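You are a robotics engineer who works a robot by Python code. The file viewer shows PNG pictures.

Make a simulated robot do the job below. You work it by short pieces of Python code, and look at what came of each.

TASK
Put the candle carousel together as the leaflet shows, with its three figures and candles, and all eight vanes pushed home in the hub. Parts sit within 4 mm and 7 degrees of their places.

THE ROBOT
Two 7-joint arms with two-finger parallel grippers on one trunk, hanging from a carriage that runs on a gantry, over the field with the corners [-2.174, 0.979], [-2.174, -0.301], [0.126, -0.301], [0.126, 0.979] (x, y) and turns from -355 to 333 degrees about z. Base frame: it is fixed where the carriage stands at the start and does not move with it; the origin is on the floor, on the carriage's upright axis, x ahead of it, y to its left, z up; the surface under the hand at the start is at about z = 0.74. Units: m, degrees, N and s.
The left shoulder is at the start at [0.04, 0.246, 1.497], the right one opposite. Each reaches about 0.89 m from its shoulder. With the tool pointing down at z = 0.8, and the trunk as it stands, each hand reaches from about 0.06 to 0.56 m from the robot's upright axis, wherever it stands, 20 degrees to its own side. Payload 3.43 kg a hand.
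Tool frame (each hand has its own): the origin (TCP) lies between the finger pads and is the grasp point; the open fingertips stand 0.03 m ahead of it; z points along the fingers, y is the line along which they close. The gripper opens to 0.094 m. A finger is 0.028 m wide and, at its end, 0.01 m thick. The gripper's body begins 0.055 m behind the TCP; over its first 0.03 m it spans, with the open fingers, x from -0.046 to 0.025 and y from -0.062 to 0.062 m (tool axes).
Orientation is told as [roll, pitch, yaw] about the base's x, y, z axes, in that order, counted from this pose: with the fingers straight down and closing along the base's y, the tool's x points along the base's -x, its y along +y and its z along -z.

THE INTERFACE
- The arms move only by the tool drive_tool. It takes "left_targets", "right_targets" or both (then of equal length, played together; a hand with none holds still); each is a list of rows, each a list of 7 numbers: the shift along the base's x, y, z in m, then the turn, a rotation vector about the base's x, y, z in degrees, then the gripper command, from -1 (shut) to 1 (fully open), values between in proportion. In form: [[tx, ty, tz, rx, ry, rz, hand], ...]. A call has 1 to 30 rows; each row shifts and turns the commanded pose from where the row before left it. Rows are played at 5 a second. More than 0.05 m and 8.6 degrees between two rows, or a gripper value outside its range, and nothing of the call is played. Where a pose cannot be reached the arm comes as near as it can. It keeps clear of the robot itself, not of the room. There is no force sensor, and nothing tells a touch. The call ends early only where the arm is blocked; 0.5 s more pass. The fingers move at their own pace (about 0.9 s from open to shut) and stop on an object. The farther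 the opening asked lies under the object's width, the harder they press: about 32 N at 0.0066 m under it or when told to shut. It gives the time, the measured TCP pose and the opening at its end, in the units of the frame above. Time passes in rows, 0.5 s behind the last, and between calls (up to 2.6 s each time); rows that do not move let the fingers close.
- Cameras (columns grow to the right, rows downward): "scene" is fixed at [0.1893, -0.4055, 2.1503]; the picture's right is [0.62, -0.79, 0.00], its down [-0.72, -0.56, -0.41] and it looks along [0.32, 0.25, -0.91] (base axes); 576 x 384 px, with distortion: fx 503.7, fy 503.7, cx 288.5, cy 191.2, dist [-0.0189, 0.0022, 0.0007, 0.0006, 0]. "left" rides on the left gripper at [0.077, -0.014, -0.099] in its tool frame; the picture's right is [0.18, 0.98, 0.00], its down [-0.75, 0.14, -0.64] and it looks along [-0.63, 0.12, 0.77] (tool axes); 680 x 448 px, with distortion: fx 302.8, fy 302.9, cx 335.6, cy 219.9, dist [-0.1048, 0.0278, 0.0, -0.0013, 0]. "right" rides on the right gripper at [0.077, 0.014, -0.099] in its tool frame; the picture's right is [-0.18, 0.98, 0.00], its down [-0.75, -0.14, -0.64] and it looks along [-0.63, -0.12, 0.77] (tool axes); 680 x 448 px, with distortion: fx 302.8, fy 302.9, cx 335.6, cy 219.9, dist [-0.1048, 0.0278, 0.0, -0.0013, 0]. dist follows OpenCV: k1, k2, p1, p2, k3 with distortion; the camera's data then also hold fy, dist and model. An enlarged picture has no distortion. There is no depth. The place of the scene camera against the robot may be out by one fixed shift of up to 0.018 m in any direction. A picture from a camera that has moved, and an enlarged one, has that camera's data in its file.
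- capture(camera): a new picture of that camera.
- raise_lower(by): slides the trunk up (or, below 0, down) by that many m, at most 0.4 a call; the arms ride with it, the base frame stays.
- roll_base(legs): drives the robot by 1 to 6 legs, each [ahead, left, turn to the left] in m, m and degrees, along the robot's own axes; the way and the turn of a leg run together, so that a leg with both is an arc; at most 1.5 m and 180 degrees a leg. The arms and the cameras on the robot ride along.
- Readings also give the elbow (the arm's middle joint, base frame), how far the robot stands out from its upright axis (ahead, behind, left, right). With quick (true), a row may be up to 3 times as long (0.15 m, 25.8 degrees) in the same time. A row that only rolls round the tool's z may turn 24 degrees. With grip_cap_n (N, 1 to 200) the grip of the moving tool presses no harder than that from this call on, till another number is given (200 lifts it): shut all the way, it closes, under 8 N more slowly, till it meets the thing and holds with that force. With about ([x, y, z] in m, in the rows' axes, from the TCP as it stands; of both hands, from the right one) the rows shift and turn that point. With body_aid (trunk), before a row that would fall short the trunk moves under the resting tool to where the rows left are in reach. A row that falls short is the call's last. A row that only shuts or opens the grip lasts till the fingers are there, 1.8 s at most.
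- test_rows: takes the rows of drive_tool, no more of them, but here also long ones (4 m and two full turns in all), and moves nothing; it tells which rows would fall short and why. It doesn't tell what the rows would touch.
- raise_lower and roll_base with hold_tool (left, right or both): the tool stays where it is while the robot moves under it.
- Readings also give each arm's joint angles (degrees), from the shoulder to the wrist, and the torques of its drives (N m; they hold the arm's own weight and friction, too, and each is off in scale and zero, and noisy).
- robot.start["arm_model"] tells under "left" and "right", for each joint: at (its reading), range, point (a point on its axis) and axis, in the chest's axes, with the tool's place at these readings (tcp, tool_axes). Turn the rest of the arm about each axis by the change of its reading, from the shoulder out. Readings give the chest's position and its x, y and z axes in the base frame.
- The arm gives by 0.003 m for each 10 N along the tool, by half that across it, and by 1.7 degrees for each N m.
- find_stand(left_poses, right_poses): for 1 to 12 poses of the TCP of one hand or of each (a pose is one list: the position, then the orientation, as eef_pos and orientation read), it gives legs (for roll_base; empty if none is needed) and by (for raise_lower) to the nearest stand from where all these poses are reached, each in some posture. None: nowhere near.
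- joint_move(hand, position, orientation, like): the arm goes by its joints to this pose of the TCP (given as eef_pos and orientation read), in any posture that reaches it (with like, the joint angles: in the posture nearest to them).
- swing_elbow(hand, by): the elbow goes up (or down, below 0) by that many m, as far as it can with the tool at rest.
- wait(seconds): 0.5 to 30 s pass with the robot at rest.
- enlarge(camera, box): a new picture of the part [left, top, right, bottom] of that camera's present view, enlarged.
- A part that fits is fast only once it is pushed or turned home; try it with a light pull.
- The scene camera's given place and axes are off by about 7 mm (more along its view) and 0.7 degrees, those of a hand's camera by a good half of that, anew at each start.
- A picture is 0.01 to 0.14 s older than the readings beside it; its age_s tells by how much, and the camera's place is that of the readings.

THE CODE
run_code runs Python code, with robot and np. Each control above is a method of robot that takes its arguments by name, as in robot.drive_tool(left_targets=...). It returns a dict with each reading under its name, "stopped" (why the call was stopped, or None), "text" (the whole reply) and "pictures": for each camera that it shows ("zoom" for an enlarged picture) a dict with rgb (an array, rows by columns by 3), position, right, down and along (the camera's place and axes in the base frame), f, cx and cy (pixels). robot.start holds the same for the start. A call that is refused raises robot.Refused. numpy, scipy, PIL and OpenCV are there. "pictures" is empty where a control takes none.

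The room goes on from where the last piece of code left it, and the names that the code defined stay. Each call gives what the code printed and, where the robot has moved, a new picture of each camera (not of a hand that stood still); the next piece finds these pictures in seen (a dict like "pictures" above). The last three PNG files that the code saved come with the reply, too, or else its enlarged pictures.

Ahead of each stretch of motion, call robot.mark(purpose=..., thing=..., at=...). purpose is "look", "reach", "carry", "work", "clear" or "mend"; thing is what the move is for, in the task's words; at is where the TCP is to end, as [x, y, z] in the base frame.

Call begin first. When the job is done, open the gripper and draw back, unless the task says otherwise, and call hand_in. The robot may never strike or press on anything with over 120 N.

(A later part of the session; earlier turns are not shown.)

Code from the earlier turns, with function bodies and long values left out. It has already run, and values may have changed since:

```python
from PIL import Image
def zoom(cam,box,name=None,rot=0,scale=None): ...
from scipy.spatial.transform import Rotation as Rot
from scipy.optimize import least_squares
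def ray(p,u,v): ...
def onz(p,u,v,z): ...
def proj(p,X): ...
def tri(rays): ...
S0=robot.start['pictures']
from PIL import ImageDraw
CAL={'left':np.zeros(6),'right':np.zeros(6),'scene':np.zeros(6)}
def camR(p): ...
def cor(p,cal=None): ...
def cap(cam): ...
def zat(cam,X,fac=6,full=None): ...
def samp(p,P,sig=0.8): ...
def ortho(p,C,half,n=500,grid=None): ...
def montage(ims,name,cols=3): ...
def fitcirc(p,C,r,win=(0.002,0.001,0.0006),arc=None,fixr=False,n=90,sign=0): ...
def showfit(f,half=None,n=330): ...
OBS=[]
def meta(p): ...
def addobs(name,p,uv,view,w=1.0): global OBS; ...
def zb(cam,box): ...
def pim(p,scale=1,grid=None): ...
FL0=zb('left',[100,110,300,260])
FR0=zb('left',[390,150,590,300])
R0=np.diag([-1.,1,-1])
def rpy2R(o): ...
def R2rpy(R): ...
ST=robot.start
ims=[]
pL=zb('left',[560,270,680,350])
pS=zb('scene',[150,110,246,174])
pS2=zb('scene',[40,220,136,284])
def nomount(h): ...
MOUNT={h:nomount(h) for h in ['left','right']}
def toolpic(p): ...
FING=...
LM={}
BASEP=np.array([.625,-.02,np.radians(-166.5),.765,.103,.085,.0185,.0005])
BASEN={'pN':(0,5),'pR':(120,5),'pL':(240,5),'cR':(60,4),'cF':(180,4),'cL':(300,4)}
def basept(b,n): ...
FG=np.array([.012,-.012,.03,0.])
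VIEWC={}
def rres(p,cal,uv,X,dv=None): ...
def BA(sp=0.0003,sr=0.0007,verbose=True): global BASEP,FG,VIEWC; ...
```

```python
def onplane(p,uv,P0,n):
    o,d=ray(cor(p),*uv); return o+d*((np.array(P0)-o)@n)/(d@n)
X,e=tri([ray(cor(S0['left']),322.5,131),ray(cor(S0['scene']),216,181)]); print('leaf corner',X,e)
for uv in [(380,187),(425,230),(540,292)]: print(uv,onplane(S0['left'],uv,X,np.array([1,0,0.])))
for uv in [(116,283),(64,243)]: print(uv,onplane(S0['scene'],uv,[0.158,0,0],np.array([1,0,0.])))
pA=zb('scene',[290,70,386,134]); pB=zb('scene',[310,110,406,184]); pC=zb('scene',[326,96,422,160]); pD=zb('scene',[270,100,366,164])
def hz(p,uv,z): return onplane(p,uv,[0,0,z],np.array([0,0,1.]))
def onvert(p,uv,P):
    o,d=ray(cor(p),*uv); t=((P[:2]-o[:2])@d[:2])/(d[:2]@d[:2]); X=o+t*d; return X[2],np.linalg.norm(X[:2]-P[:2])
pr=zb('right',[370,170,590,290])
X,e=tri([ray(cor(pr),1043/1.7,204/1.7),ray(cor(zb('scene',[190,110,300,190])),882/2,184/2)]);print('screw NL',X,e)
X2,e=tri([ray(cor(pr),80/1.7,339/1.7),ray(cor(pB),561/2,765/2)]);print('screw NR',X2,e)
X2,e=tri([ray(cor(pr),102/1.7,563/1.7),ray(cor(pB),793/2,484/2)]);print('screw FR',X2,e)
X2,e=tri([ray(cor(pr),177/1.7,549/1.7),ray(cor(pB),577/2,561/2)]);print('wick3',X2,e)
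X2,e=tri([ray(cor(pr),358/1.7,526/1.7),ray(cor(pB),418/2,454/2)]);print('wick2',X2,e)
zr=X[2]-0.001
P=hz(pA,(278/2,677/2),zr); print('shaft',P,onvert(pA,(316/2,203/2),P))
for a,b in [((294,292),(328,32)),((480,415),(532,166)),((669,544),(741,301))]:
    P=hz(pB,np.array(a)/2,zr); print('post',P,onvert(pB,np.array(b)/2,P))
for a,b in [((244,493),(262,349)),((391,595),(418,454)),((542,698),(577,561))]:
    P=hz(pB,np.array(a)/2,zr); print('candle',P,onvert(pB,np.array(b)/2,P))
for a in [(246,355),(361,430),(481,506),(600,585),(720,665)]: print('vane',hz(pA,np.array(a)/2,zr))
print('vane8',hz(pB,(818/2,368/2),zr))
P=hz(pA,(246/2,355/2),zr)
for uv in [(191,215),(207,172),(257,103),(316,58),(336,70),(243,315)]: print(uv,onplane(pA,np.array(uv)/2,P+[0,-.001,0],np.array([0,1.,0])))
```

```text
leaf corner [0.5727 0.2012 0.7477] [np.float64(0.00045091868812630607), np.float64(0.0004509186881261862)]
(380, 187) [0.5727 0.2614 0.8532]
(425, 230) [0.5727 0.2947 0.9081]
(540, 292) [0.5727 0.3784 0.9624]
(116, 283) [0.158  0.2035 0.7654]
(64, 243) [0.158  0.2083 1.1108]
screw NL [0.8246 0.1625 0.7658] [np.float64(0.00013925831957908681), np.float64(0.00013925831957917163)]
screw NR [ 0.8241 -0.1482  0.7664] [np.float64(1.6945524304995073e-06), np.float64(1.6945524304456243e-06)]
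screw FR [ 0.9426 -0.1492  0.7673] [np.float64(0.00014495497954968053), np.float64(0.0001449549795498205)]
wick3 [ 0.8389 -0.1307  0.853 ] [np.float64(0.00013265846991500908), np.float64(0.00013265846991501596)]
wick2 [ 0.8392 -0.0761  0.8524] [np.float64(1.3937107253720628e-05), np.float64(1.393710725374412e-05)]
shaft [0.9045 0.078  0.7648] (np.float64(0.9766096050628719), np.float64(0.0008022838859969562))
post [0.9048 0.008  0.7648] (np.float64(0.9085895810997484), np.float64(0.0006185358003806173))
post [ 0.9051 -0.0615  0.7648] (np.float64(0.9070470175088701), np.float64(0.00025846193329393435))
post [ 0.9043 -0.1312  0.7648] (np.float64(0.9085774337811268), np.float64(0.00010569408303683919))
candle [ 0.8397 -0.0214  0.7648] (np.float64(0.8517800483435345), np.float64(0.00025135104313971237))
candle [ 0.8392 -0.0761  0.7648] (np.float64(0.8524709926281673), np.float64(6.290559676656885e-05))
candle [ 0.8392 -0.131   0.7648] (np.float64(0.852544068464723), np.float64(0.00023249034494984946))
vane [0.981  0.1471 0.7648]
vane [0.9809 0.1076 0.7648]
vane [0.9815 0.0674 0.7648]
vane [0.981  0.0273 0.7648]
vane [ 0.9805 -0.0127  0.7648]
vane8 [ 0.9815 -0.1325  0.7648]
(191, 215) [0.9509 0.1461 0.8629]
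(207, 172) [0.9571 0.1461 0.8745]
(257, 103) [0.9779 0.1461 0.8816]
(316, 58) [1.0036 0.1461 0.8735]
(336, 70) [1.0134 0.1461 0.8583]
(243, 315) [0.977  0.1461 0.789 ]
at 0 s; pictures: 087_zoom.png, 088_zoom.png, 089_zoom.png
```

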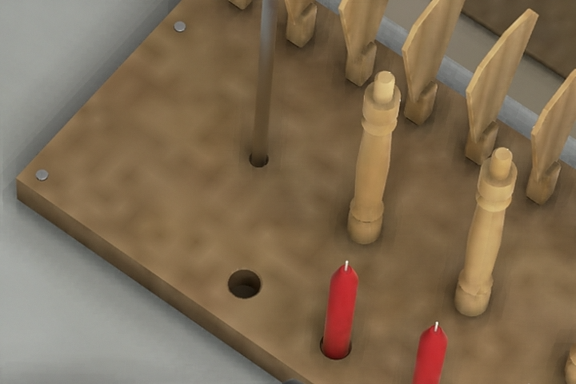

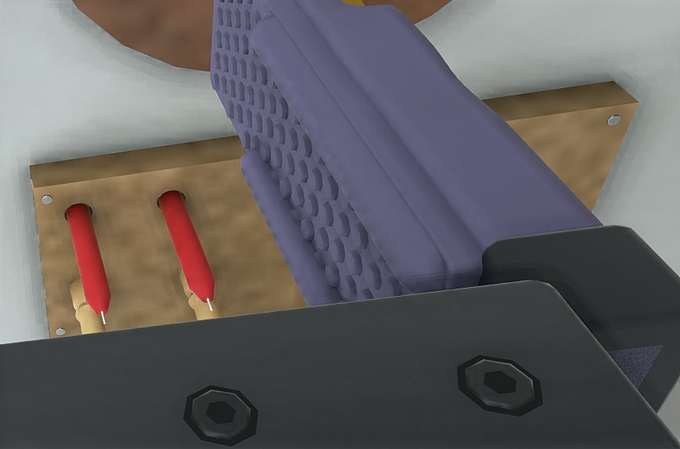

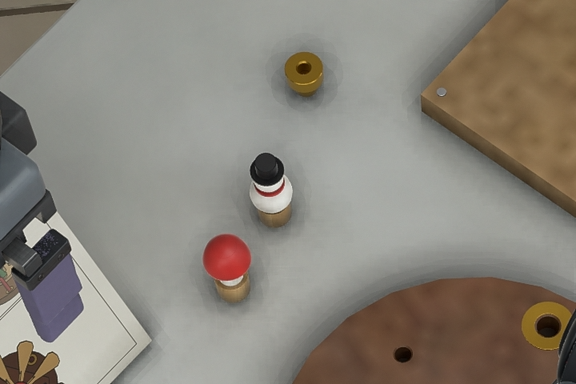

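```python
a=zb('scene',[0,0,240,160]); b=zb('scene',[0,200,270,384]); c=zb('left',[480,180,680,448]); 
montage([pim(a),pim(b),pim(c)],'a.png',2)
for uv in [(155,45),(40,145)]: print(hz(S0['scene'],uv,0))
for z in (0.5,1,1.4,1.6): print(z,hz(S0['scene'],(15,100),z))
LP=np.array([0.5727,0.2012,0.7477]); ln=np.array([0,-np.sin(np.radians(59.5)),np.cos(np.radians(59.5))])
for uv in [(670,240),(600,302)]: print('top',onplane(S0['left'],uv,LP,ln))
AM=ST['arm_model']
def fk(h,q,full=False):
    m=AM[h]; R=np.eye(3); t=np.zeros(3); pts=[]; axs=[]
    for i in range(7):
        a=np.array(m['axis'][i]); a=a/np.linalg.norm(a); P=np.array(m['point'][i])
        pts.append(R@P+t); axs.append(R@a)
        Ri=Rot.from_rotvec(a*np.radians(q[i]-m['at'][i])).as_matrix()
        t=R@(P-Ri@P)+t; R=R@Ri
    p=R@np.array(m['tcp'])+t; Rt=R@np.array(m['tool_axes']).T
    return (p,Rt,np.array(pts),np.array(axs)) if full else (p,Rt)
def Rz(a): return Rot.from_euler('z',a,degrees=True).as_matrix()
def Ry(a): return Rot.from_euler('y',a,degrees=True).as_matrix()
def Rx(a): return Rot.from_euler('x',a,degrees=True).as_matrix()
def ik(h,stand,P,R,q0,wq=None,it=60):
    C=np.array([stand[0],stand[1],stand[3]]); Rc=Rz(stand[2]); Pd=Rc.T@(np.array(P)-C); Rd=Rc.T@R
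    rg=np.array(AM[h]['range']); q=np.array(q0,float); mid=rg.mean(1); hw=(rg[:,1]-rg[:,0])/2
    for k in range(it):
        p,Rt,pts,axs=fk(h,q,True); e=np.r_[Pd-p,0.3*Rot.from_matrix(Rd@Rt.T).as_rotvec()]
        J=np.r_[np.cross(axs,p-pts).T,0.3*axs.T]; Jp=J.T@np.linalg.inv(J@J.T+1e-4*np.eye(6))
        s=(q-mid)/hw; dq=Jp@e+(np.eye(7)-Jp@J)@(-0.25*s**5)*(k<it-8)
        dq=np.degrees(dq); dq*=min(1,20/max(1e-9,abs(dq).max())); q=np.clip(q+dq,rg[:,0]+1,rg[:,1]-1)
    p,Rt,pts,axs=fk(h,q,True); err=np.linalg.norm(np.r_[Pd-p,0.3*Rot.from_matrix(Rd@Rt.T).as_rotvec()])
    return q,err,(Rc@pts.T).T+C
def tilt(yaw,t): return Rz(yaw)@Ry(-t)@R0   # tool leans so that it points towards azimuth yaw; camera on the low, rear side (t<0: points back, camera on top)
QR=np.array(AM['right']['at'])
def chk(st,items,h='right'):
    for n,P,R,z in items:
        q,e,pts=ik(h,(*st,z),P,R,QR); print('%-10s z%.2f e%.4f'%(n,z,e),q.round(0),'elbow',pts[3].round(2),'wrist',pts[5].round(2))
items=[('shaft',(.905,.078,.955),tilt(0,0),1.35),('shaftup',(.905,.078,1.03),tilt(0,0),1.35),('shaftin',(.632,-.018,.96),tilt(0,0),1.35),('shaftin',(.632,-.018,.96),tilt(0,0),1.5),
('plat',(.24,.11,.79),tilt(0,-55),1.5),('plat',(.227,.1,.79),tilt(-60,-55),1.5),('platup',(.632,-.03,1.04),tilt(-90,-55),1.5),('platdn',(.632,-.03,.83),tilt(-90,-55),1.5),
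('tree',(.412,-.18,.79),tilt(0,30),1.5),('roof',(.25,-.07,.79),tilt(0,0),1.5),('hub',(.395,.02,.79),tilt(0,0),1.5),('mush',(.64,.19,.8),tilt(0,30),1.4),
('post3',(.905,-.13,.885),tilt(0,0),1.3),('cand',(.84,-.13,.83),tilt(0,0),1.3),('bush',(.78,.245,.775),tilt(0,0),1.3)]
for st in [(0.126,0.15,30),(0.126,0.05,40)]:
    print(st); chk(st,items)
```

```text
[1.1772 1.3227 0.    ]
[0.3826 1.3329 0.    ]
0.5 [0.4109 1.1699 0.5   ]
1 [0.3456 0.696  1.    ]
1.4 [0.2933 0.3168 1.4   ]
1.6 [0.2672 0.1272 1.6   ]
top [0.4771 0.354  1.0071]
top [0.5227 0.3549 1.0086]
(0.126, 0.15, 30)
shaft      z1.35 e0.0000 [ 46.  13.  12.  48.   8. -95.   5.] elbow [0.55 0.01 1.14] wrist [0.9  0.08 1.14]
shaftup    z1.35 e0.0000 [  48.   14.   11.   56.    6. -106.    7.] elbow [0.56 0.01 1.15] wrist [0.9  0.08 1.22]
shaftin    z1.35 e0.0250 [  -5.    5.   19.  120.   14. -114.   -1.] elbow [ 0.3  -0.08  1.01] wrist [ 0.63 -0.02  1.15]
shaftin    z1.50 e0.0000 [ -7.  -1.  21. 100.  18. -94.  -9.] elbow [ 0.27 -0.05  1.16] wrist [ 0.63 -0.02  1.15]
plat       z1.50 e0.0000 [-14. -18.  12.  61.  20. -96.  -1.] elbow [0.19 0.02 1.18] wrist [0.4  0.11 0.9 ]
plat       z1.50 e0.0309 [ 15. -22. 103.  56.  74. -75. -73.] elbow [0.3  0.08 1.18] wrist [ 0.32 -0.06  0.9 ]
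platup     z1.50 e0.0852 [  30.  -14.   85.   96.   10. -114.   38.] elbow [0.41 0.09 1.21] wrist [ 0.63 -0.19  1.15]
platdn     z1.50 e0.0000 [ 29.  12.  98.  30.  41. -87.  -5.] elbow [ 0.47 -0.05  1.21] wrist [ 0.63 -0.19  0.94]
tree       z1.50 e0.0000 [-47.   5.  15.  84.  -1. -11.  27.] elbow [ 0.11 -0.19  1.25] wrist [ 0.32 -0.18  0.95]
roof       z1.50 e0.0000 [-47.  29. -28.  94.   4. -41.  67.] elbow [ 0.18 -0.27  1.27] wrist [ 0.25 -0.07  0.98]
hub        z1.50 e0.0000 [-32.  14. -11.  91. -10. -57.  55.] elbow [ 0.19 -0.18  1.2 ] wrist [0.4  0.02 0.98]
mush       z1.40 e0.0000 [  3.  17. -37.  83.  27. -61.  44.] elbow [ 0.36 -0.09  1.07] wrist [0.54 0.19 0.96]
post3      z1.30 e0.0000 [ 39.  26.  28.  47.   2. -93. -10.] elbow [ 0.55 -0.08  1.09] wrist [ 0.91 -0.13  1.08]
cand       z1.30 e0.0000 [ 25.  19.  34.  63.   3. -94. -12.] elbow [ 0.48 -0.07  1.03] wrist [ 0.84 -0.13  1.02]
bush       z1.30 e0.0000 [ 35.  -0.  -0.  48.   2. -83.  28.] elbow [0.47 0.07 1.04] wrist [0.78 0.25 0.96]
(0.126, 0.05, 40)
shaft      z1.35 e0.0000 [ 42.  15.  14.  53.  12. -97.   8.] elbow [ 0.56 -0.03  1.13] wrist [0.91 0.08 1.14]
shaftup    z1.35 e0.0000 [  44.   16.   13.   61.    7. -108.   13.] elbow [ 0.57 -0.03  1.14] wrist [0.91 0.08 1.22]
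shaftin    z1.35 e0.0257 [  -8.    5.   16.  123.   16. -114.   11.] elbow [ 0.33 -0.15  1.01] wrist [ 0.63 -0.02  1.15]
shaftin    z1.50 e0.0000 [-10.  -1.  16. 103.  25. -93.  -1.] elbow [ 0.29 -0.13  1.16] wrist [ 0.63 -0.02  1.15]
plat       z1.50 e0.0273 [ -9. -22.  21.  57.   5. -92.  19.] elbow [ 0.23 -0.04  1.18] wrist [0.41 0.09 0.9 ]
plat       z1.50 e0.0253 [ 28. -22. 132.  59.  65. -61. -74.] elbow [0.35 0.05 1.21] wrist [ 0.32 -0.05  0.9 ]
platup     z1.50 e0.0619 [  30.  -21.   88.  104.   18. -114.   35.] elbow [0.38 0.06 1.22] wrist [ 0.63 -0.19  1.15]
platdn     z1.50 e0.0000 [ 31.   4. 105.  45.  49. -88. -11.] elbow [ 0.48 -0.05  1.21] wrist [ 0.63 -0.19  0.94]
tree       z1.50 e0.0000 [-37.  35. -45.  84.  42. -30.  72.] elbow [ 0.31 -0.35  1.26] wrist [ 0.32 -0.18  0.95]
roof       z1.50 e0.0000 [-33.  30. -50.  93.  13. -50.  86.] elbow [ 0.3  -0.32  1.23] wrist [ 0.25 -0.07  0.98]
hub        z1.50 e0.0000 [-27.  13. -19.  89.  -3. -59.  66.] elbow [ 0.26 -0.24  1.19] wrist [0.4  0.02 0.98]
mush       z1.40 e0.0000 [  8.  15. -41.  77.  32. -66.  51.] elbow [ 0.41 -0.12  1.07] wrist [0.55 0.19 0.96]
post3      z1.30 e0.0000 [ 29.  24.  34.  62.   7. -99.  -7.] elbow [ 0.54 -0.12  1.05] wrist [ 0.9  -0.13  1.08]
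cand       z1.30 e0.0000 [ 18.  16.  37.  74.   8. -98.  -8.] elbow [ 0.48 -0.12  1.  ] wrist [ 0.84 -0.13  1.02]
bush       z1.30 e0.0000 [ 39.   1.   2.  42.   6. -81.  31.] elbow [0.5  0.04 1.06] wrist [0.78 0.25 0.96]
at 0 s; pictures: a.png
```

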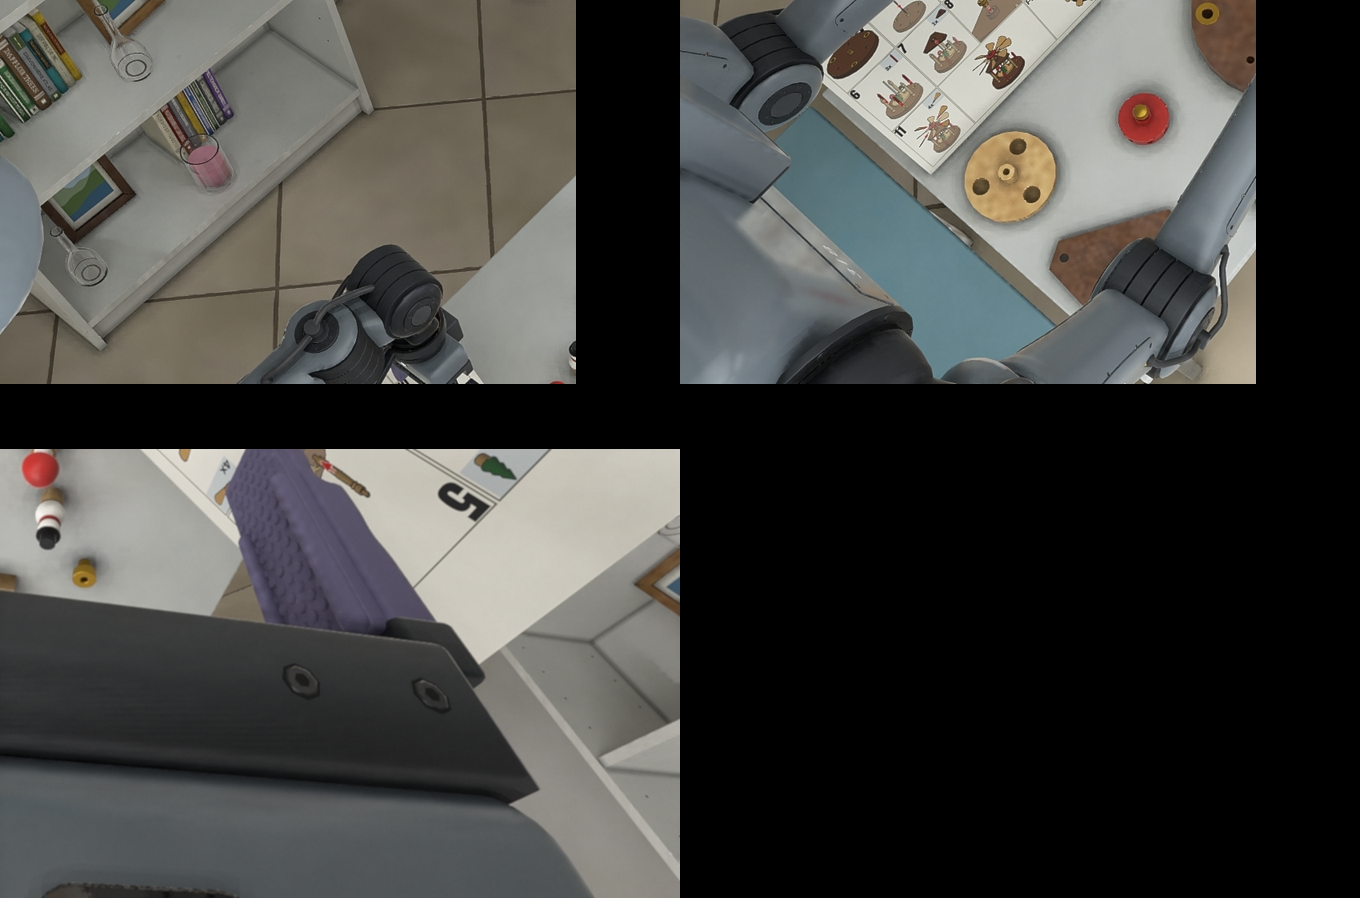

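```python
a=zb('scene',[0,50,140,150]); b=zb('scene',[0,130,140,230]); c=zb('left',[560,120,680,448]); d=zb('right',[560,150,680,448])
montage([pim(a),pim(b),pim(c),pim(d)],'a.png',2)
```

```text
at 0 s; pictures: a.png
```

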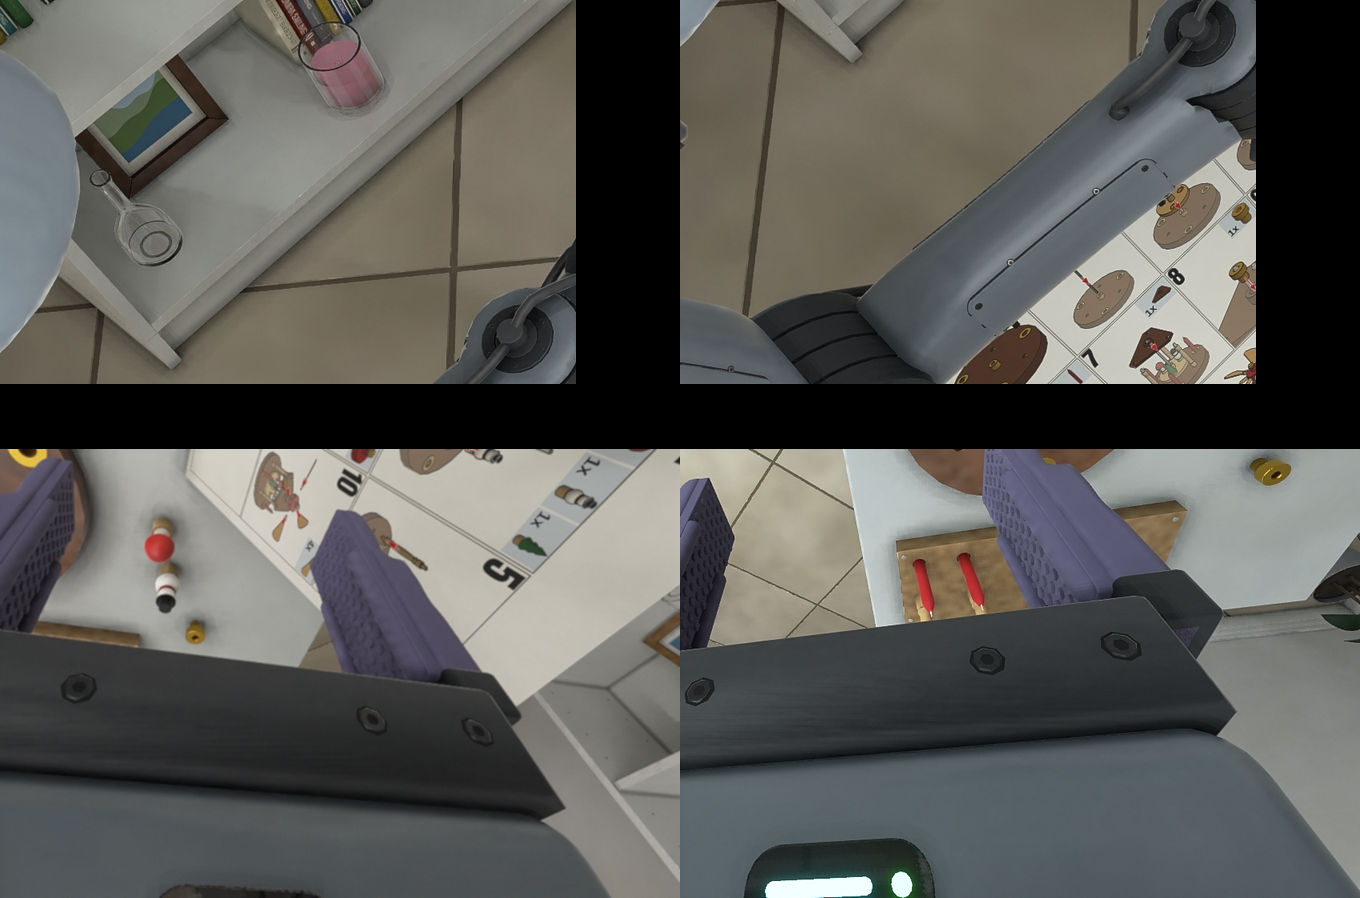

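```python
def ikb(h,stand,P,R,seeds=None):
    rg=np.array(AM[h]['range']); mid=rg.mean(1); hw=(rg[:,1]-rg[:,0])/2; best=None
    for s in seeds or [QR,[10,40,-40,70,40,-60,120],[10,40,40,70,-40,-60,-120],[10,30,0,70,50,-60,-120]]:
        q,e,pts=ik(h,stand,P,R,s,it=40); m=(hw-abs(q-mid)).min()
        sc=(e>0.002,-m if e<=0.002 else e)
        if best is None or sc<best[0]: best=(sc,q,e,pts,m)
    return best[1:]
import time; t0=time.time()
for st in [(0.126,0.15,30),(0.126,0.1,30)]:
  for z in (1.5,1.6):
    print(st,z)
    for az in (45,90,135,180,-135,-90,-45):
        out=[]
        for P in [(.227,.11,.79),(.632,-.02,1.04),(.632,-.02,.83)]:
            q,e,pts,m=ikb('right',(*st,z),P,tilt(az-180,-50)); out.append('%s m%.0f'%(q.round(0).astype(int).tolist(),m) if e<.002 else '--')
        print(az,out)
print(time.time()-t0)
```

```text
(0.126, 0.15, 30) 1.5
45 ['[-21, 15, -82, 58, 61, 0, -142] m23', '[-43, 35, 19, 115, -28, -14, -144] m23', '[-3, 51, -61, 70, 22, 5, -123] m49']
90 ['[-40, 0, 3, 71, -45, -1, 131] m23', '[-10, 83, -38, 99, -13, 27, -141] m31', '[25, 50, -97, 49, 15, 42, -132] m40']
135 ['[-22, 13, -13, 65, -62, -19, 127] m22', '--', '--']
180 ['[-2, 8, -26, 47, -79, -44, 113] m5', '--', '--']
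-135 ['[-12, -6, -26, 58, 1, -99, 13] m16', '--', '--']
-90 ['[-1, -5, -56, 45, -30, -100, 30] m15', '--', '[20, 9, -40, 31, 46, -84, -76] m29']
-45 ['[5, -4, -95, 47, -26, -100, 15] m15', '[10, 56, -56, 114, 3, -104, -54] m11', '[25, 36, -83, 67, -22, -79, -14] m36']
(0.126, 0.15, 30) 1.6
45 ['--', '[-18, 66, -44, 97, 18, -6, -124] m47', '[8, 23, -57, 18, 19, 32, -126] m16']
90 ['[-11, 4, -23, 18, -33, 32, 135] m16', '[16, 71, -72, 81, -7, 32, -144] m28', '--']
135 ['[13, 11, -129, 27, 19, 34, -151] m18', '[66, 52, -139, 61, -5, 61, -159] m8', '--']
180 ['--', '[40, 24, 40, 3, -65, -109, 62] m1', '--']
-135 ['--', '--', '--']
-90 ['--', '[10, 30, -39, 77, 11, -113, -46] m2', '--']
-45 ['--', '[14, 47, -59, 94, -34, -94, -18] m21', '[23, 6, -85, 10, 0, -52, -31] m8']
(0.126, 0.1, 30) 1.5
45 ['[-17, 10, -85, 55, 61, -5, -142] m23', '[-39, 43, 5, 117, -16, -20, -140] m27', '[2, 48, -65, 71, 23, 0, -123] m49']
90 ['[6, 28, -112, 71, 39, -3, -149] m23', '[-1, 78, -42, 101, -19, 21, -141] m31', '[28, 49, -97, 53, 11, 37, -133] m39']
135 ['[-20, 7, -12, 63, -61, -25, 125] m23', '[78, 62, -127, 81, -36, 51, -170] m2', '--']
180 ['[-3, -4, -5, 42, -74, -66, 99] m10', '--', '--']
-135 ['[5, -11, -22, 31, -53, -89, 64] m12', '--', '--']
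-90 ['[3, -13, -61, 35, -10, -98, 13] m10', '--', '[24, 7, -44, 30, 27, -89, -55] m26']
-45 ['[6, -12, -96, 37, -16, -97, 5] m11', '[16, 49, -59, 110, 0, -108, -53] m7', '[27, 29, -81, 62, -26, -81, -13] m34']
(0.126, 0.1, 30) 1.6
45 ['--', '[-10, 62, -49, 98, 17, -12, -126] m46', '[9, 22, -64, 23, 23, 23, -122] m21']
90 ['[-9, 0, -23, 17, -29, 29, 136] m15', '[19, 67, -73, 83, -9, 26, -144] m28', '--']
135 ['[13, 5, -127, 22, 15, 35, -151] m20', '[66, 49, -135, 63, -9, 57, -158] m12', '--']
180 ['--', '[45, 10, 5, 4, 62, -109, -50] m2', '--']
-135 ['--', '[46, 13, 2, 3, -71, -105, 48] m1', '--']
-90 ['--', '--', '--']
-45 ['--', '[24, 42, -82, 90, 31, -98, -67] m17', '--']
9.655918598175049
at 0 s; pictures: none, as the robot has not moved
```

```python
GL0=zb('right',[150,150,310,290]); GR0=zb('right',[400,115,560,255])
montage([pim(GL0,1.4,50),pim(GR0,1.4,50)],'a.png')
LOG=[]; CMD={}; GRIP={'left':1.,'right':1.}; LAST={'r':ST}
def sync(r,hands=('left','right')):
    for h in hands: CMD[h]=(np.array(r[h+'_eef_pos']),rpy2R(r[h+'_orientation']))
sync(ST)
def g_of(w): return float(np.clip(w/0.047-1,-1,1))
def mkrows(h,wps,v=0.045,w=8.0,rad=0.03,n=None,ease=True):
    """wps: (P,R,grip or None); smooth path from the commanded pose"""
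    P=[CMD[h][0]]+[np.array(a[0],float) for a in wps]; R=[CMD[h][1]]; G=[GRIP[h]]
    for a in wps: R.append(R[-1] if a[1] is None else a[1]); G.append(G[-1] if len(a)<3 or a[2] is None else a[2])
    vs=[a[3] if len(a)>3 else v for a in wps]
    rv=[Rot.from_matrix(R[i+1]@R[i].T).as_rotvec() for i in range(len(wps))]
    L=np.array([max(np.linalg.norm(P[i+1]-P[i])/vs[i],np.degrees(np.linalg.norm(rv[i]))/w,1e-3) for i in range(len(wps))]); T=np.r_[0,np.cumsum(L)]
    def at(s):
        s=min(max(s,0),T[-1]); i=min(np.searchsorted(T,s,'right')-1,len(L)-1); f=(s-T[i])/L[i]
        return P[i]+f*(P[i+1]-P[i]),Rot.from_rotvec(rv[i]*f).as_matrix()@R[i],G[i]+f*(G[i+1]-G[i])
    k=(1.4 if ease else 0.)   # moving average over k rows: eases the ends and rounds the corners
    N=n or max(1,int(np.ceil(T[-1]+k-1e-6))); rows=[]; p0,r0=P[0],R[0]
    for j in range(1,N+1):
        s=j/N*(T[-1]+k); S=[at(s-k*u) for u in np.linspace(0,1,9)]
        p=np.mean([a[0] for a in S],0); r=Rot.from_matrix([a[1] for a in S]).mean().as_matrix(); g=np.mean([a[2] for a in S])
        rows.append([*(p-p0),*Rot.from_matrix(r@r0.T).as_rotvec(degrees=True),float(np.clip(g,-1,1))]); p0,r0=p,r
    return [[float(x) for x in r] for r in rows]
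def apply(h,rows):
    p,R=CMD[h]
    for r in rows: p=p+np.array(r[:3]); R=Rot.from_rotvec(r[3:6],degrees=True).as_matrix()@R
    CMD[h]=(p,R); GRIP[h]=rows[-1][6]
def report(r,h='right'):
    p=np.array(r[h+'_eef_pos']); R=rpy2R(r[h+'_orientation'])
    print('t%.1f'%r['clock'],h,p,r[h+'_orientation'],'open',r[h+'_opening'],'| meas-cmd mm',((p-CMD[h][0])*1e3).round(1),'deg',Rot.from_matrix(R@CMD[h][1].T).as_rotvec(degrees=True).round(1),'| q',np.round(r[h+'_joint angles']).astype(int).tolist(),'elb',np.round(r[h+'_elbow'],2),'chest z',r['chest position'][2],'STOP '+str(r['stopped']) if r['stopped'] else '')
def play(rows,h='right',quiet=False,**kw):
    for i in range(0,len(rows),30):
        part=rows[i:i+30]; r=robot.drive_tool(**{h+'_targets':part},**kw); apply(h,part); LAST['r']=r
        for c,p in r['pictures'].items(): p['cam']=c
        LOG.append((h,CMD[h],{k:v for k,v in r.items() if k!='pictures'},meta(r['pictures'][h]) if h in r['pictures'] else None))
        if r['stopped'] or 'short' in r['text']: print(r['text']); report(r,h); raise RuntimeError('stopped')
    if not quiet: report(r,h)
    return r
def go(wps,h='right',v=0.045,w=8.0,ease=True,quiet=False,**kw): return play(mkrows(h,wps,v,w,ease=ease),h,quiet,**kw)
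def test(wps,h='right',**kw):
    rows=mkrows(h,wps,**kw); print(len(rows),'rows')
    if len(rows)>30: rows=mkrows(h,wps,n=30,**kw)
    print(robot.test_rows(**{h+'_targets':rows})['text'])
def grip(g,h='right',**kw): return play([[0,0,0,0,0,0,float(g)]],h,**kw)
def mark(purpose,thing,at): robot.mark(purpose=purpose,thing=thing,at=[round(float(x),4) for x in at])
```

```text
at 0 s; pictures: a.png
```

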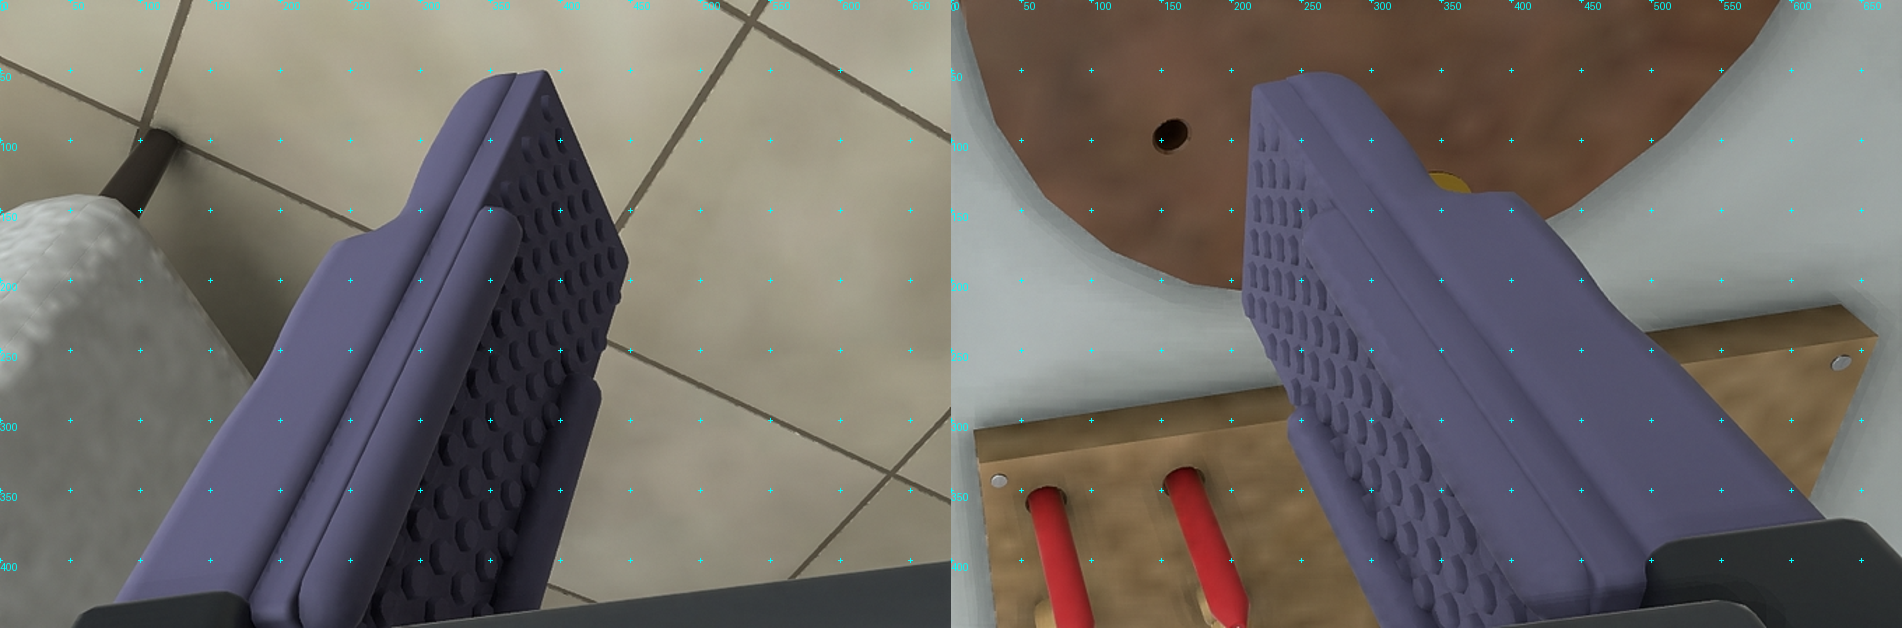

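```python
FING+=[(toolpic(GL0),(390,50.5),'n',-1,.094),(toolpic(GL0),(449,187.5),'f',-1,.094),(toolpic(GR0),(215,61.5),'n',1,.094),(toolpic(GR0),(207.3,213),'f',1,.094)]
BA()
mark('reach','shaft',[.905,.078,.955])
r=robot.raise_lower(by=-0.08); print(r['text']); LAST['r']=r
```

```text
res left 0 pN [0.5335 0.1173]
  res scene 0 hat [-0.3115 -0.4416]
cost 17.203784217866602 46
left [-0.0787  1.9801  8.6311] [-0.2147 -0.2263  0.0016] sd [0.32 0.75 1.56] [0.15 0.11 0.07]
right [-4.0069  1.1601  1.0823] [ 0.0223 -0.0536  0.0961] sd [0.35 0.75 1.59] [0.15 0.11 0.09]
scene [-1.7258 -7.3383 -2.0016] [ 0.0007 -0.4782  0.0345] sd [5.69 5.65 3.12] [0.22 0.21 0.12]
base [ 0.6326 -0.02   -2.956   0.7645  0.1022  0.0842  0.016   0.0008] -169.36573509774118 sd [1.1951 0.3928 1.6434 1.9779 0.2121 0.2178 0.2444 0.2268]
FG [ 0.0135 -0.0134  0.0297  0.0006]
bush [0.7838 0.2462 0.7651] [1.63 0.89 2.27]
hat [0.6961 0.1995 0.8091] [1.36 0.7  2.06]
('left', 0) [-0.03 -0.04 -0.15] [-0.005  0.002 -0.007]
('right', 0) [0.03 0.03 0.14] [ 0.001 -0.004  0.002]
clock: 1.5
left_eef_pos: [0.4904, 0.2034, 0.9224]
left_orientation: [0.0, 0.0, 0.0]
left_opening: 0.0942
left_joint angles: [10.0, -0.9, -5.5, 88.5, 0.2, -98.6, 5.4]
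left_joint torques: [13.02, -2.87, 0.5, 5.79, -0.03, 0.09, -0.2]
left_elbow: [0.1307, 0.2414, 1.0877]
right_eef_pos: [0.5631, -0.183, 0.9741]
right_orientation: [-0.2, 0.0, 0.0]
right_opening: 0.094
right_joint angles: [23.9, -2.8, -6.6, 77.9, 0.6, -101.9, 6.6]
right_joint torques: [17.94, -2.28, 0.67, 9.42, 0.0, 0.08, -0.29]
right_elbow: [0.2063, -0.2221, 1.1151]
trunk travel left (down, up): [-0.57, 0.211]
robot x, y, heading: [-0.0, 0.0003, 0.1]
stands out: [0.609, 0.094, 0.304, 0.306]
chest position: [-0.0006, -0.001, 1.4181]
chest axes: [[1.0, 0.0, 0.0002], [0.0, 1.0, 0.0], [-0.0002, 0.0, 1.0]]
at 2 s; pictures: scene, right, left
```

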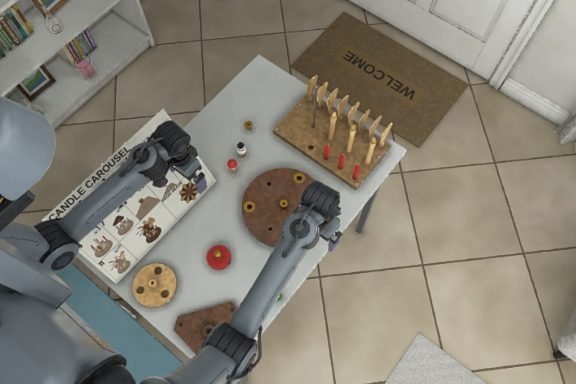

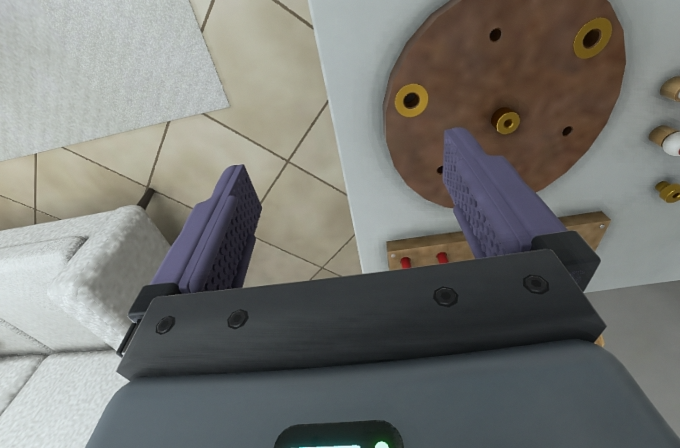

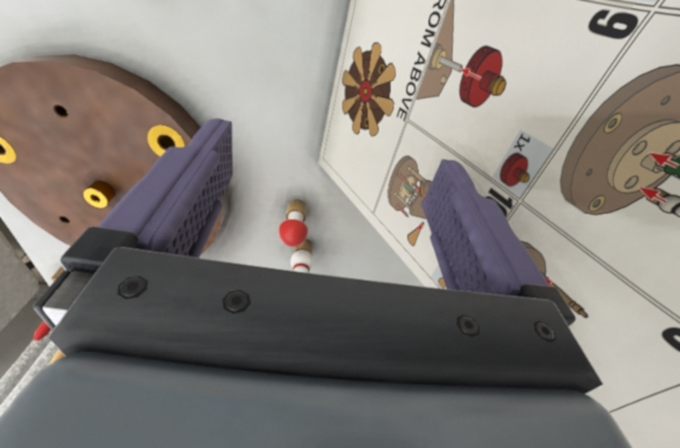

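```python
def toolpose(p):
    t,Rm=MOUNT[p['cam']]; Rt=camR(p)@Rm.T; return np.array(p['position'])-Rt@t,Rt
for c in('left','right'):
    for nm,pp,rr in(('start',S0[c],ST),('now',cap(c),r),('now2',cap(c),r)):
        P,R=toolpose(pp); print(c,nm,P,R2rpy(R).round(2),rr[c+'_eef_pos'],rr[c+'_orientation'])
RAD={'cL':.017,'cR':.017,'cF':.017,'cen':.0118}
def lmpos(n): return LM[n] if n in LM else basept(BASEP,n)
def observe(cam,view,names,show=True,add=True,minn=40,fn='a.png'):
    full=cap(cam); H,W=full['rgb'].shape[:2]; ims=[]; out={}
    for n in names:
        X=lmpos(n); q=cor(full); dep=(X-q['position'])@q['along']; u,v=proj(q,X)
        if dep<0.05 or not(5<u<W-5 and 5<v<H-5): continue
        rr=RAD[n]; fac=np.clip(H/(rr*4.5/dep*full['f']),1.5,6); p=zat(cam,X,fac,full)
        d=X-q['position']; az=np.degrees(np.arctan2(d[1],d[0]))
        arc=(az-100,az+100) if n in('bush','hat') else None
        f=fitcirc(p,X,rr,win=(.002,.001,.0005),arc=arc)
        if f is None: continue
        ok=f['n']>=minn and abs(f['r']-rr)<.0006 and f['mad']<.00015
        print(cam,n,'ok' if ok else 'BAD','d mm',((f['C']-X)[:2]*1e3).round(2),'r',round(f['r'],5),f['n'],round(f['mad']*1e3,3))
        if ok:
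            out[n]=f
            if add: addobs(n,p,f['uv'],view,dict(bush=.5,hat=.3,cen=.7).get(n,1.))
        ims.append(showfit(f,n=200))
    if show and ims: montage(ims,fn,8)
    return out
RAD.update(bush=.0129,hat=.0069)
observe('right',1,['cL','cR','cen','bush']); observe('left',1,['cL','cR','cen'],fn='b.png')
BA()
```

```text
left start [0.4899 0.2029 1.0026] [ 0.05  0.01 -0.06] [0.4897, 0.2021, 1.0028] [0.0, 0.0, 0.0]
left now [0.4905 0.2031 0.9223] [ 0.02  0.03 -0.03] [0.4904, 0.2034, 0.9224] [0.0, 0.0, 0.0]
left now2 [0.4905 0.2031 0.9223] [ 0.02  0.03 -0.03] [0.4904, 0.2034, 0.9224] [0.0, 0.0, 0.0]
right start [ 0.5615 -0.1834  1.0534] [ 0.02 -0.05  0.03] [0.563, -0.1832, 1.0532] [-0.2, 0.0, 0.0]
right now [ 0.5617 -0.182   0.9749] [-0.03 -0.11  0.14] [0.5631, -0.183, 0.9741] [-0.2, 0.0, 0.0]
right now2 [ 0.5617 -0.182   0.9749] [-0.03 -0.11  0.14] [0.5631, -0.183, 0.9741] [-0.2, 0.0, 0.0]
right cL ok d mm [-0.6  1.6] r 0.01704 90 0.056
right cR ok d mm [-0.24  1.36] r 0.01699 90 0.026
right cen ok d mm [-0.6   1.47] r 0.01197 82 0.041
right bush BAD d mm [-1.54  2.22] r 0.01381 38 0.072
left cL ok d mm [-0.18  0.49] r 0.01702 62 0.032
left cen ok d mm [-0.12  0.42] r 0.01155 82 0.031
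  res left 0 pN [0.5717 0.1048]
  res scene 0 hat [-0.2707 -0.4489]
cost 21.940056695370483 56
left [-0.0777  2.0653  8.5315] [-0.1907 -0.2257  0.0021] sd [0.3  0.74 1.55] [0.13 0.1  0.07]
right [-3.9406  1.2234  1.2279] [ 0.0596 -0.0783  0.1186] sd [0.34 0.74 1.58] [0.14 0.11 0.08]
scene [-2.4825 -7.6091 -0.7188] [-0.0065 -0.4761  0.0303] sd [5.64 5.56 2.87] [0.21 0.21 0.11]
base [ 0.6322 -0.0195 -2.9559  0.765   0.1021  0.0841  0.016   0.0008] -169.35953214093996 sd [1.0894 0.3234 1.4578 1.8162 0.161  0.1811 0.2283 0.2245]
FG [ 0.0135 -0.0134  0.0297  0.0006]
bush [0.7831 0.2464 0.7655] [1.46 0.73 2.06]
hat [0.6956 0.1997 0.8095] [1.25 0.61 1.91]
('left', 0) [-0.09  0.11 -0.14] [ 0.006  0.004 -0.003]
('left', 1) [ 0.04 -0.15  0.05] [-0.011 -0.002 -0.003]
('right', 0) [-0.07  0.39  0.2 ] [0.035 0.006 0.037]
('right', 1) [ 0.12 -0.34 -0.11] [-0.033 -0.009 -0.038]
at 2 s; pictures: a.png, b.png
```

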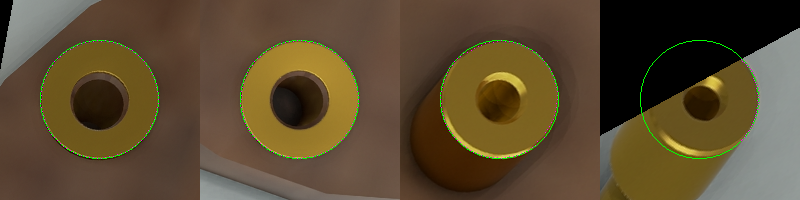

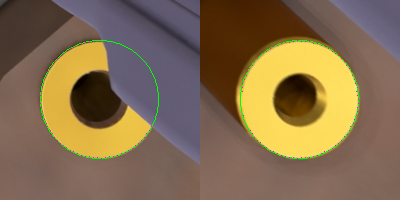

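```python
s1=cap('scene')
for uv in [(163,108),(43,218)]: print('leaf top',onplane(s1,uv,LP,ln), onplane(s1,uv,[.5727 if uv[0]>100 else .155,0,0],np.array([1.,0,0])))
for st in [(0.126,0.13,38)]:
  chk(st,[('shaft',(.905,.078,.955),tilt(0,0),1.418),('shaftup',(.905,.078,1.03),tilt(0,0),1.418),('shaftin',(.632,-.02,1.01),tilt(0,0),1.418),('shaftin',(.632,-.02,.96),tilt(0,0),1.418)])
  for z in (1.418,1.5):
    print(st,z)
    for az in (20,45,70,90,120):
        out=[]
        for P in [(.227,.11,.79),(.632,-.02,1.04),(.632,-.02,.83)]:
            q,e,pts,m=ikb('right',(*st,z),P,tilt(az-180,-50),seeds=[[10,40,-60,70,20,0,-130]]); out.append('%s m%.0f e%s'%(q.round(0).astype(int).tolist(),m,pts[3].round(2)) if e<.002 else '--')
        print(az,out)
sync(r)
test([((.48,.21,1.10),tilt(0,15)),((.42,.46,1.09),tilt(25,25))],'left')
stA=(0.126,0.13,38)
Pc=Rz(-38)@(np.array([.895,.078,1.04])-[.126,.13,0]); print(Pc)
test([(Pc,tilt(-38,0),g_of(.04))],'right')
```

```text
leaf top [0.5783 0.3518 1.0033] [0.5727 0.341  1.0199]
leaf top [0.1633 0.3563 1.011 ] [0.155  0.5669 0.6925]
shaft      z1.42 e0.0000 [ 39.  17.  20.  47.  10. -89.   3.] elbow [0.55 0.01 1.19] wrist [0.91 0.08 1.14]
shaftup    z1.42 e0.0000 [  38.   17.   19.   59.    8. -101.    5.] elbow [0.55 0.01 1.18] wrist [0.91 0.08 1.22]
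shaftin    z1.42 e0.0071 [ -11.    4.   25.  123.   20. -114.   -4.] elbow [ 0.3  -0.09  1.08] wrist [ 0.63 -0.02  1.2 ]
shaftin    z1.42 e0.0000 [ -13.    3.   23.  116.   26. -107.   -9.] elbow [ 0.29 -0.09  1.08] wrist [ 0.63 -0.02  1.15]
(0.126, 0.13, 38) 1.418
20 ['[-37, 3, -62, 73, 74, -1, -150] m10 e[ 0.15 -0.15  1.14]', '[-11, 93, -65, 135, 53, -46, -111] m9 e[ 0.53 -0.3   1.41]', '[-9, 61, -66, 96, 46, -31, -111] m38 e[ 0.47 -0.27  1.23]']
45 ['[-27, 20, -82, 80, 70, -8, -153] m14 e[ 0.25 -0.2   1.12]', '[-10, 103, -68, 130, 41, -19, -109] m14 e[ 0.53 -0.29  1.46]', '[-7, 68, -70, 92, 37, -9, -114] m47 e[ 0.49 -0.28  1.26]']
70 ['[-12, 33, -100, 88, 61, -10, -156] m16 e[ 0.36 -0.21  1.12]', '[-7, 107, -67, 122, 30, 7, -114] m22 e[ 0.53 -0.29  1.49]', '[1, 71, -75, 85, 25, 14, -123] m49 e[ 0.51 -0.28  1.28]']
90 ['[1, 40, -109, 93, 48, -8, -158] m14 e[ 0.42 -0.2   1.14]', '[-5, 106, -61, 114, 17, 25, -124] m30 e[ 0.53 -0.29  1.48]', '[15, 71, -85, 78, 14, 31, -134] m38 e[ 0.53 -0.26  1.28]']
120 ['[18, 45, -117, 97, 21, -2, -164] m8 e[ 0.5  -0.17  1.17]', '[-5, 98, -42, 103, -24, 46, -155] m17 e[ 0.54 -0.29  1.44]', '[45, 64, -118, 66, 3, 51, -150] m22 e[ 0.58 -0.2   1.29]']
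(0.126, 0.13, 38) 1.5
20 ['[-26, -7, -63, 38, 73, 0, -128] m11 e[ 0.16 -0.06  1.19]', '[-13, 79, -64, 122, 51, -41, -114] m22 e[ 0.51 -0.3   1.41]', '[-7, 48, -66, 75, 43, -23, -107] m41 e[ 0.44 -0.23  1.25]']
45 ['[-21, 10, -83, 52, 67, -5, -136] m17 e[ 0.23 -0.13  1.18]', '[-11, 88, -67, 117, 39, -17, -113] m27 e[ 0.52 -0.3   1.46]', '[-3, 54, -72, 71, 36, -1, -112] m48 e[ 0.46 -0.24  1.28]']
70 ['[-11, 23, -100, 63, 58, -5, -142] m26 e[ 0.32 -0.16  1.18]', '[-7, 92, -66, 110, 26, 8, -120] m34 e[ 0.53 -0.3   1.48]', '[6, 56, -82, 63, 29, 21, -120] m52 e[ 0.49 -0.23  1.29]']
90 ['[-1, 29, -109, 69, 47, -1, -147] m25 e[ 0.39 -0.16  1.19]', '[-1, 92, -64, 103, 11, 26, -131] m41 e[ 0.53 -0.3   1.48]', '[17, 55, -95, 53, 25, 38, -126] m46 e[ 0.52 -0.2   1.29]']
120 ['[16, 33, -120, 75, 26, 6, -156] m16 e[ 0.46 -0.13  1.21]', '[34, 84, -82, 91, -30, 44, -164] m8 e[ 0.55 -0.28  1.45]', '[28, 43, -116, 29, 31, 62, -127] m27 e[ 0.53 -0.14  1.26]']
12 rows
left hand would fall short: row 4, 5, 6 (row 4: the arm would meet the robot's body; short by 0.039 m and 3.0 degrees; another posture of the arm reaches the last pose; with body_aid the robot looks for a place from which the rows are in reach)
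[ 0.574  -0.5144  1.04  ]
9 rows
every row is in reach
at 2 s; pictures: scene
```

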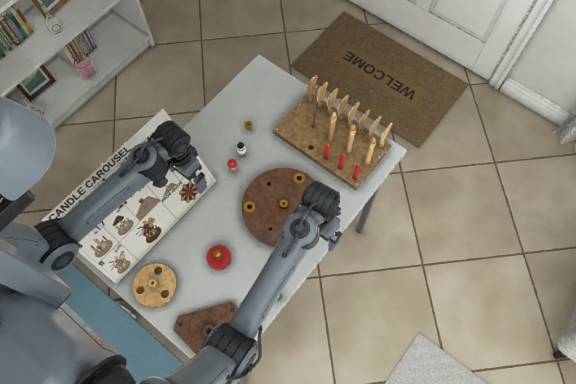

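```python
wl=[((.56,.21,1.08),tilt(0,25)),((.55,.33,1.10),tilt(12,35)),((.50,.48,1.09),tilt(28,35))]
test(wl,'left')
for P,R in wl:
    q,e,pts=ik('left',(0,0,0,1.418),P,R,AM['left']['at']); print(q.round(0),e,pts[3],pts[5])
```

```text
12 rows
every row is in reach
[ 15.   3. -10. 106.  11. -95.  -1.] 5.727674124453334e-17 [0.1562 0.2579 1.0985] [0.4797 0.21   1.2522]
[  9.   5.   5. 113.   7. -87.   0.] 8.614448572193195e-17 [0.123  0.2777 1.0896] [0.4434 0.3073 1.2556]
[  7.   5.  24. 112.   8. -86.  -4.] 2.3790098617814355e-16 [0.1095 0.2893 1.0878] [0.4038 0.4288 1.2456]
at 2 s; pictures: scene
```

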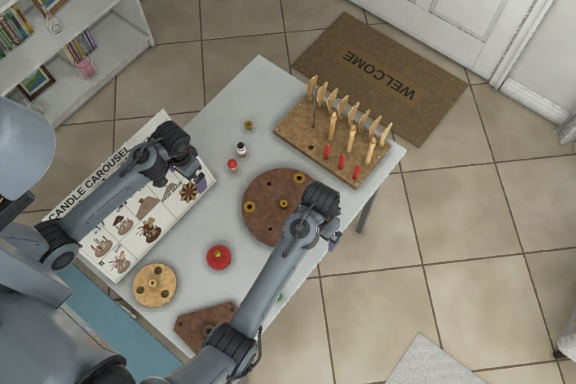

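```python
mark('reach','shaft',[.895,.078,1.04])
rl=mkrows('left',wl); rr_=mkrows('right',[((.60,-.30,1.03),tilt(-12,0),g_of(.07)),(Pc,tilt(-38,0),g_of(.04))],n=len(rl))
r=robot.drive_tool(left_targets=rl,right_targets=rr_); apply('left',rl); apply('right',rr_); report(r,'left'); report(r)
print(toolpose(cap('right'))[0]-CMD['right'][0], toolpose(cap('left'))[0]-CMD['left'][0])
def roll_to(x,y,th,**kw):
    "one leg that ends at x, y, heading"
    r=LAST['r']; x0,y0,t0=r['robot x, y, heading']; d=Rz(-t0)[:2,:2]@np.array([x-x0,y-y0]); a=np.radians(th-t0)
    if abs(a)>1e-4:
        M=np.array([[np.sin(a),np.cos(a)-1],[1-np.cos(a),np.sin(a)]])/a; d=np.linalg.solve(M,d)
    return [float(d[0]),float(d[1]),float(th-t0)]
LAST['r']=r
if not r['stopped']:
    leg=roll_to(.124,.13,38); print(leg)
    r=robot.roll_base(legs=[leg]); print(r['text']); LAST['r']=r
```

```text
t5.6 left [0.5003 0.4777 1.0898] [-0.1, -35.1, 27.9] open 0.0942 | meas-cmd mm [ 0.3 -2.3 -0.2] deg [-0.  -0.1 -0.2] | q [7, 5, 25, 113, 4, -86, 0] elb [0.11 0.29 1.09] chest z 1.4182 
t5.6 right [ 0.5734 -0.5141  1.0407] [0.2, -0.1, -38.1] open 0.0401 | meas-cmd mm [-0.6  0.3  0.7] deg [ 0.1 -0.2 -0.1] | q [36, 16, 24, 64, -10, -104, 19] elb [ 0.25 -0.35  1.18] chest z 1.4182 
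[-0.0007  0.0007  0.0001] [ 0.0002 -0.0012 -0.0004]
[0.1624884651030424, 0.083640687385931, 37.9]
clock: 8.1
left_eef_pos: [0.2277, 0.8144, 1.0893]
left_orientation: [-0.1, -35.1, 65.7]
left_opening: 0.0942
left_joint angles: [6.9, 4.9, 24.9, 112.6, 3.6, -85.9, -0.5]
left_joint torques: [10.66, 7.19, 0.77, 5.52, -0.02, 0.46, -0.17]
left_elbow: [0.0349, 0.4246, 1.0893]
right_eef_pos: [0.8929, 0.075, 1.0398]
right_orientation: [0.3, -0.1, -0.4]
right_opening: 0.0401
right_joint angles: [36.5, 16.0, 24.4, 64.3, -9.8, -103.7, 18.8]
right_joint torques: [20.08, 7.36, -0.16, 9.77, -0.13, 0.09, -0.26]
right_elbow: [0.5389, 0.0053, 1.1745]
trunk travel left (down, up): [-0.57, 0.211]
robot x, y, heading: [0.1258, 0.1321, 37.5]
stands out: [0.623, 0.094, 0.543, 0.567]
chest position: [0.1262, 0.13, 1.4183]
chest axes: [[0.7913, 0.6115, 0.0001], [-0.6115, 0.7913, 0.0001], [0.0, -0.0002, 1.0]]
at 8 s; pictures: scene, right, left
```

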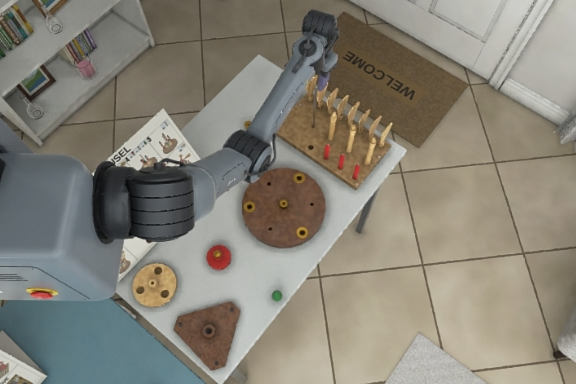

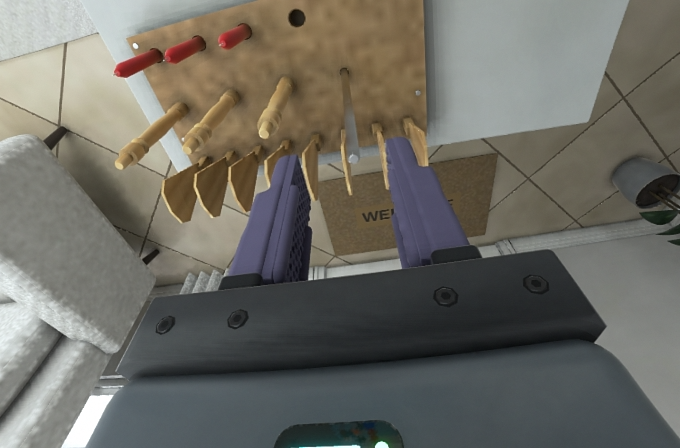

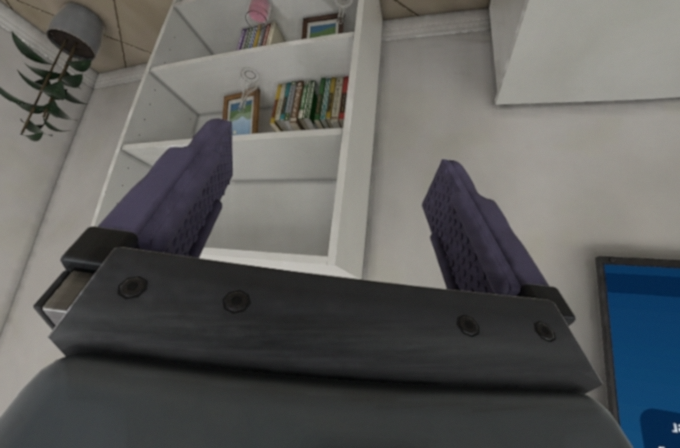

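```python
sync(r)
a=zb('scene',[0,300,126,384]); b=zb('scene',[155,295,275,375]); c=zb('scene',[172,228,268,292]); d=zb('scene',[110,252,206,316]); e=zb('scene',[228,262,324,326]); f=zb('scene',[120,105,216,169])
montage([pim(x) for x in (a,b,c,d,e,f)],'a.png',3)
R1=zb('right',[290,30,450,200]); R2=zb('right',[100,10,310,180]); R3=zb('right',[150,110,350,240])
montage([pim(R1,1.3,50),pim(R2,1.3,50)],'b.png'); pim(R3,1.5,50).save('c.png')
```

```text
at 8 s; pictures: a.png, b.png, c.png
```

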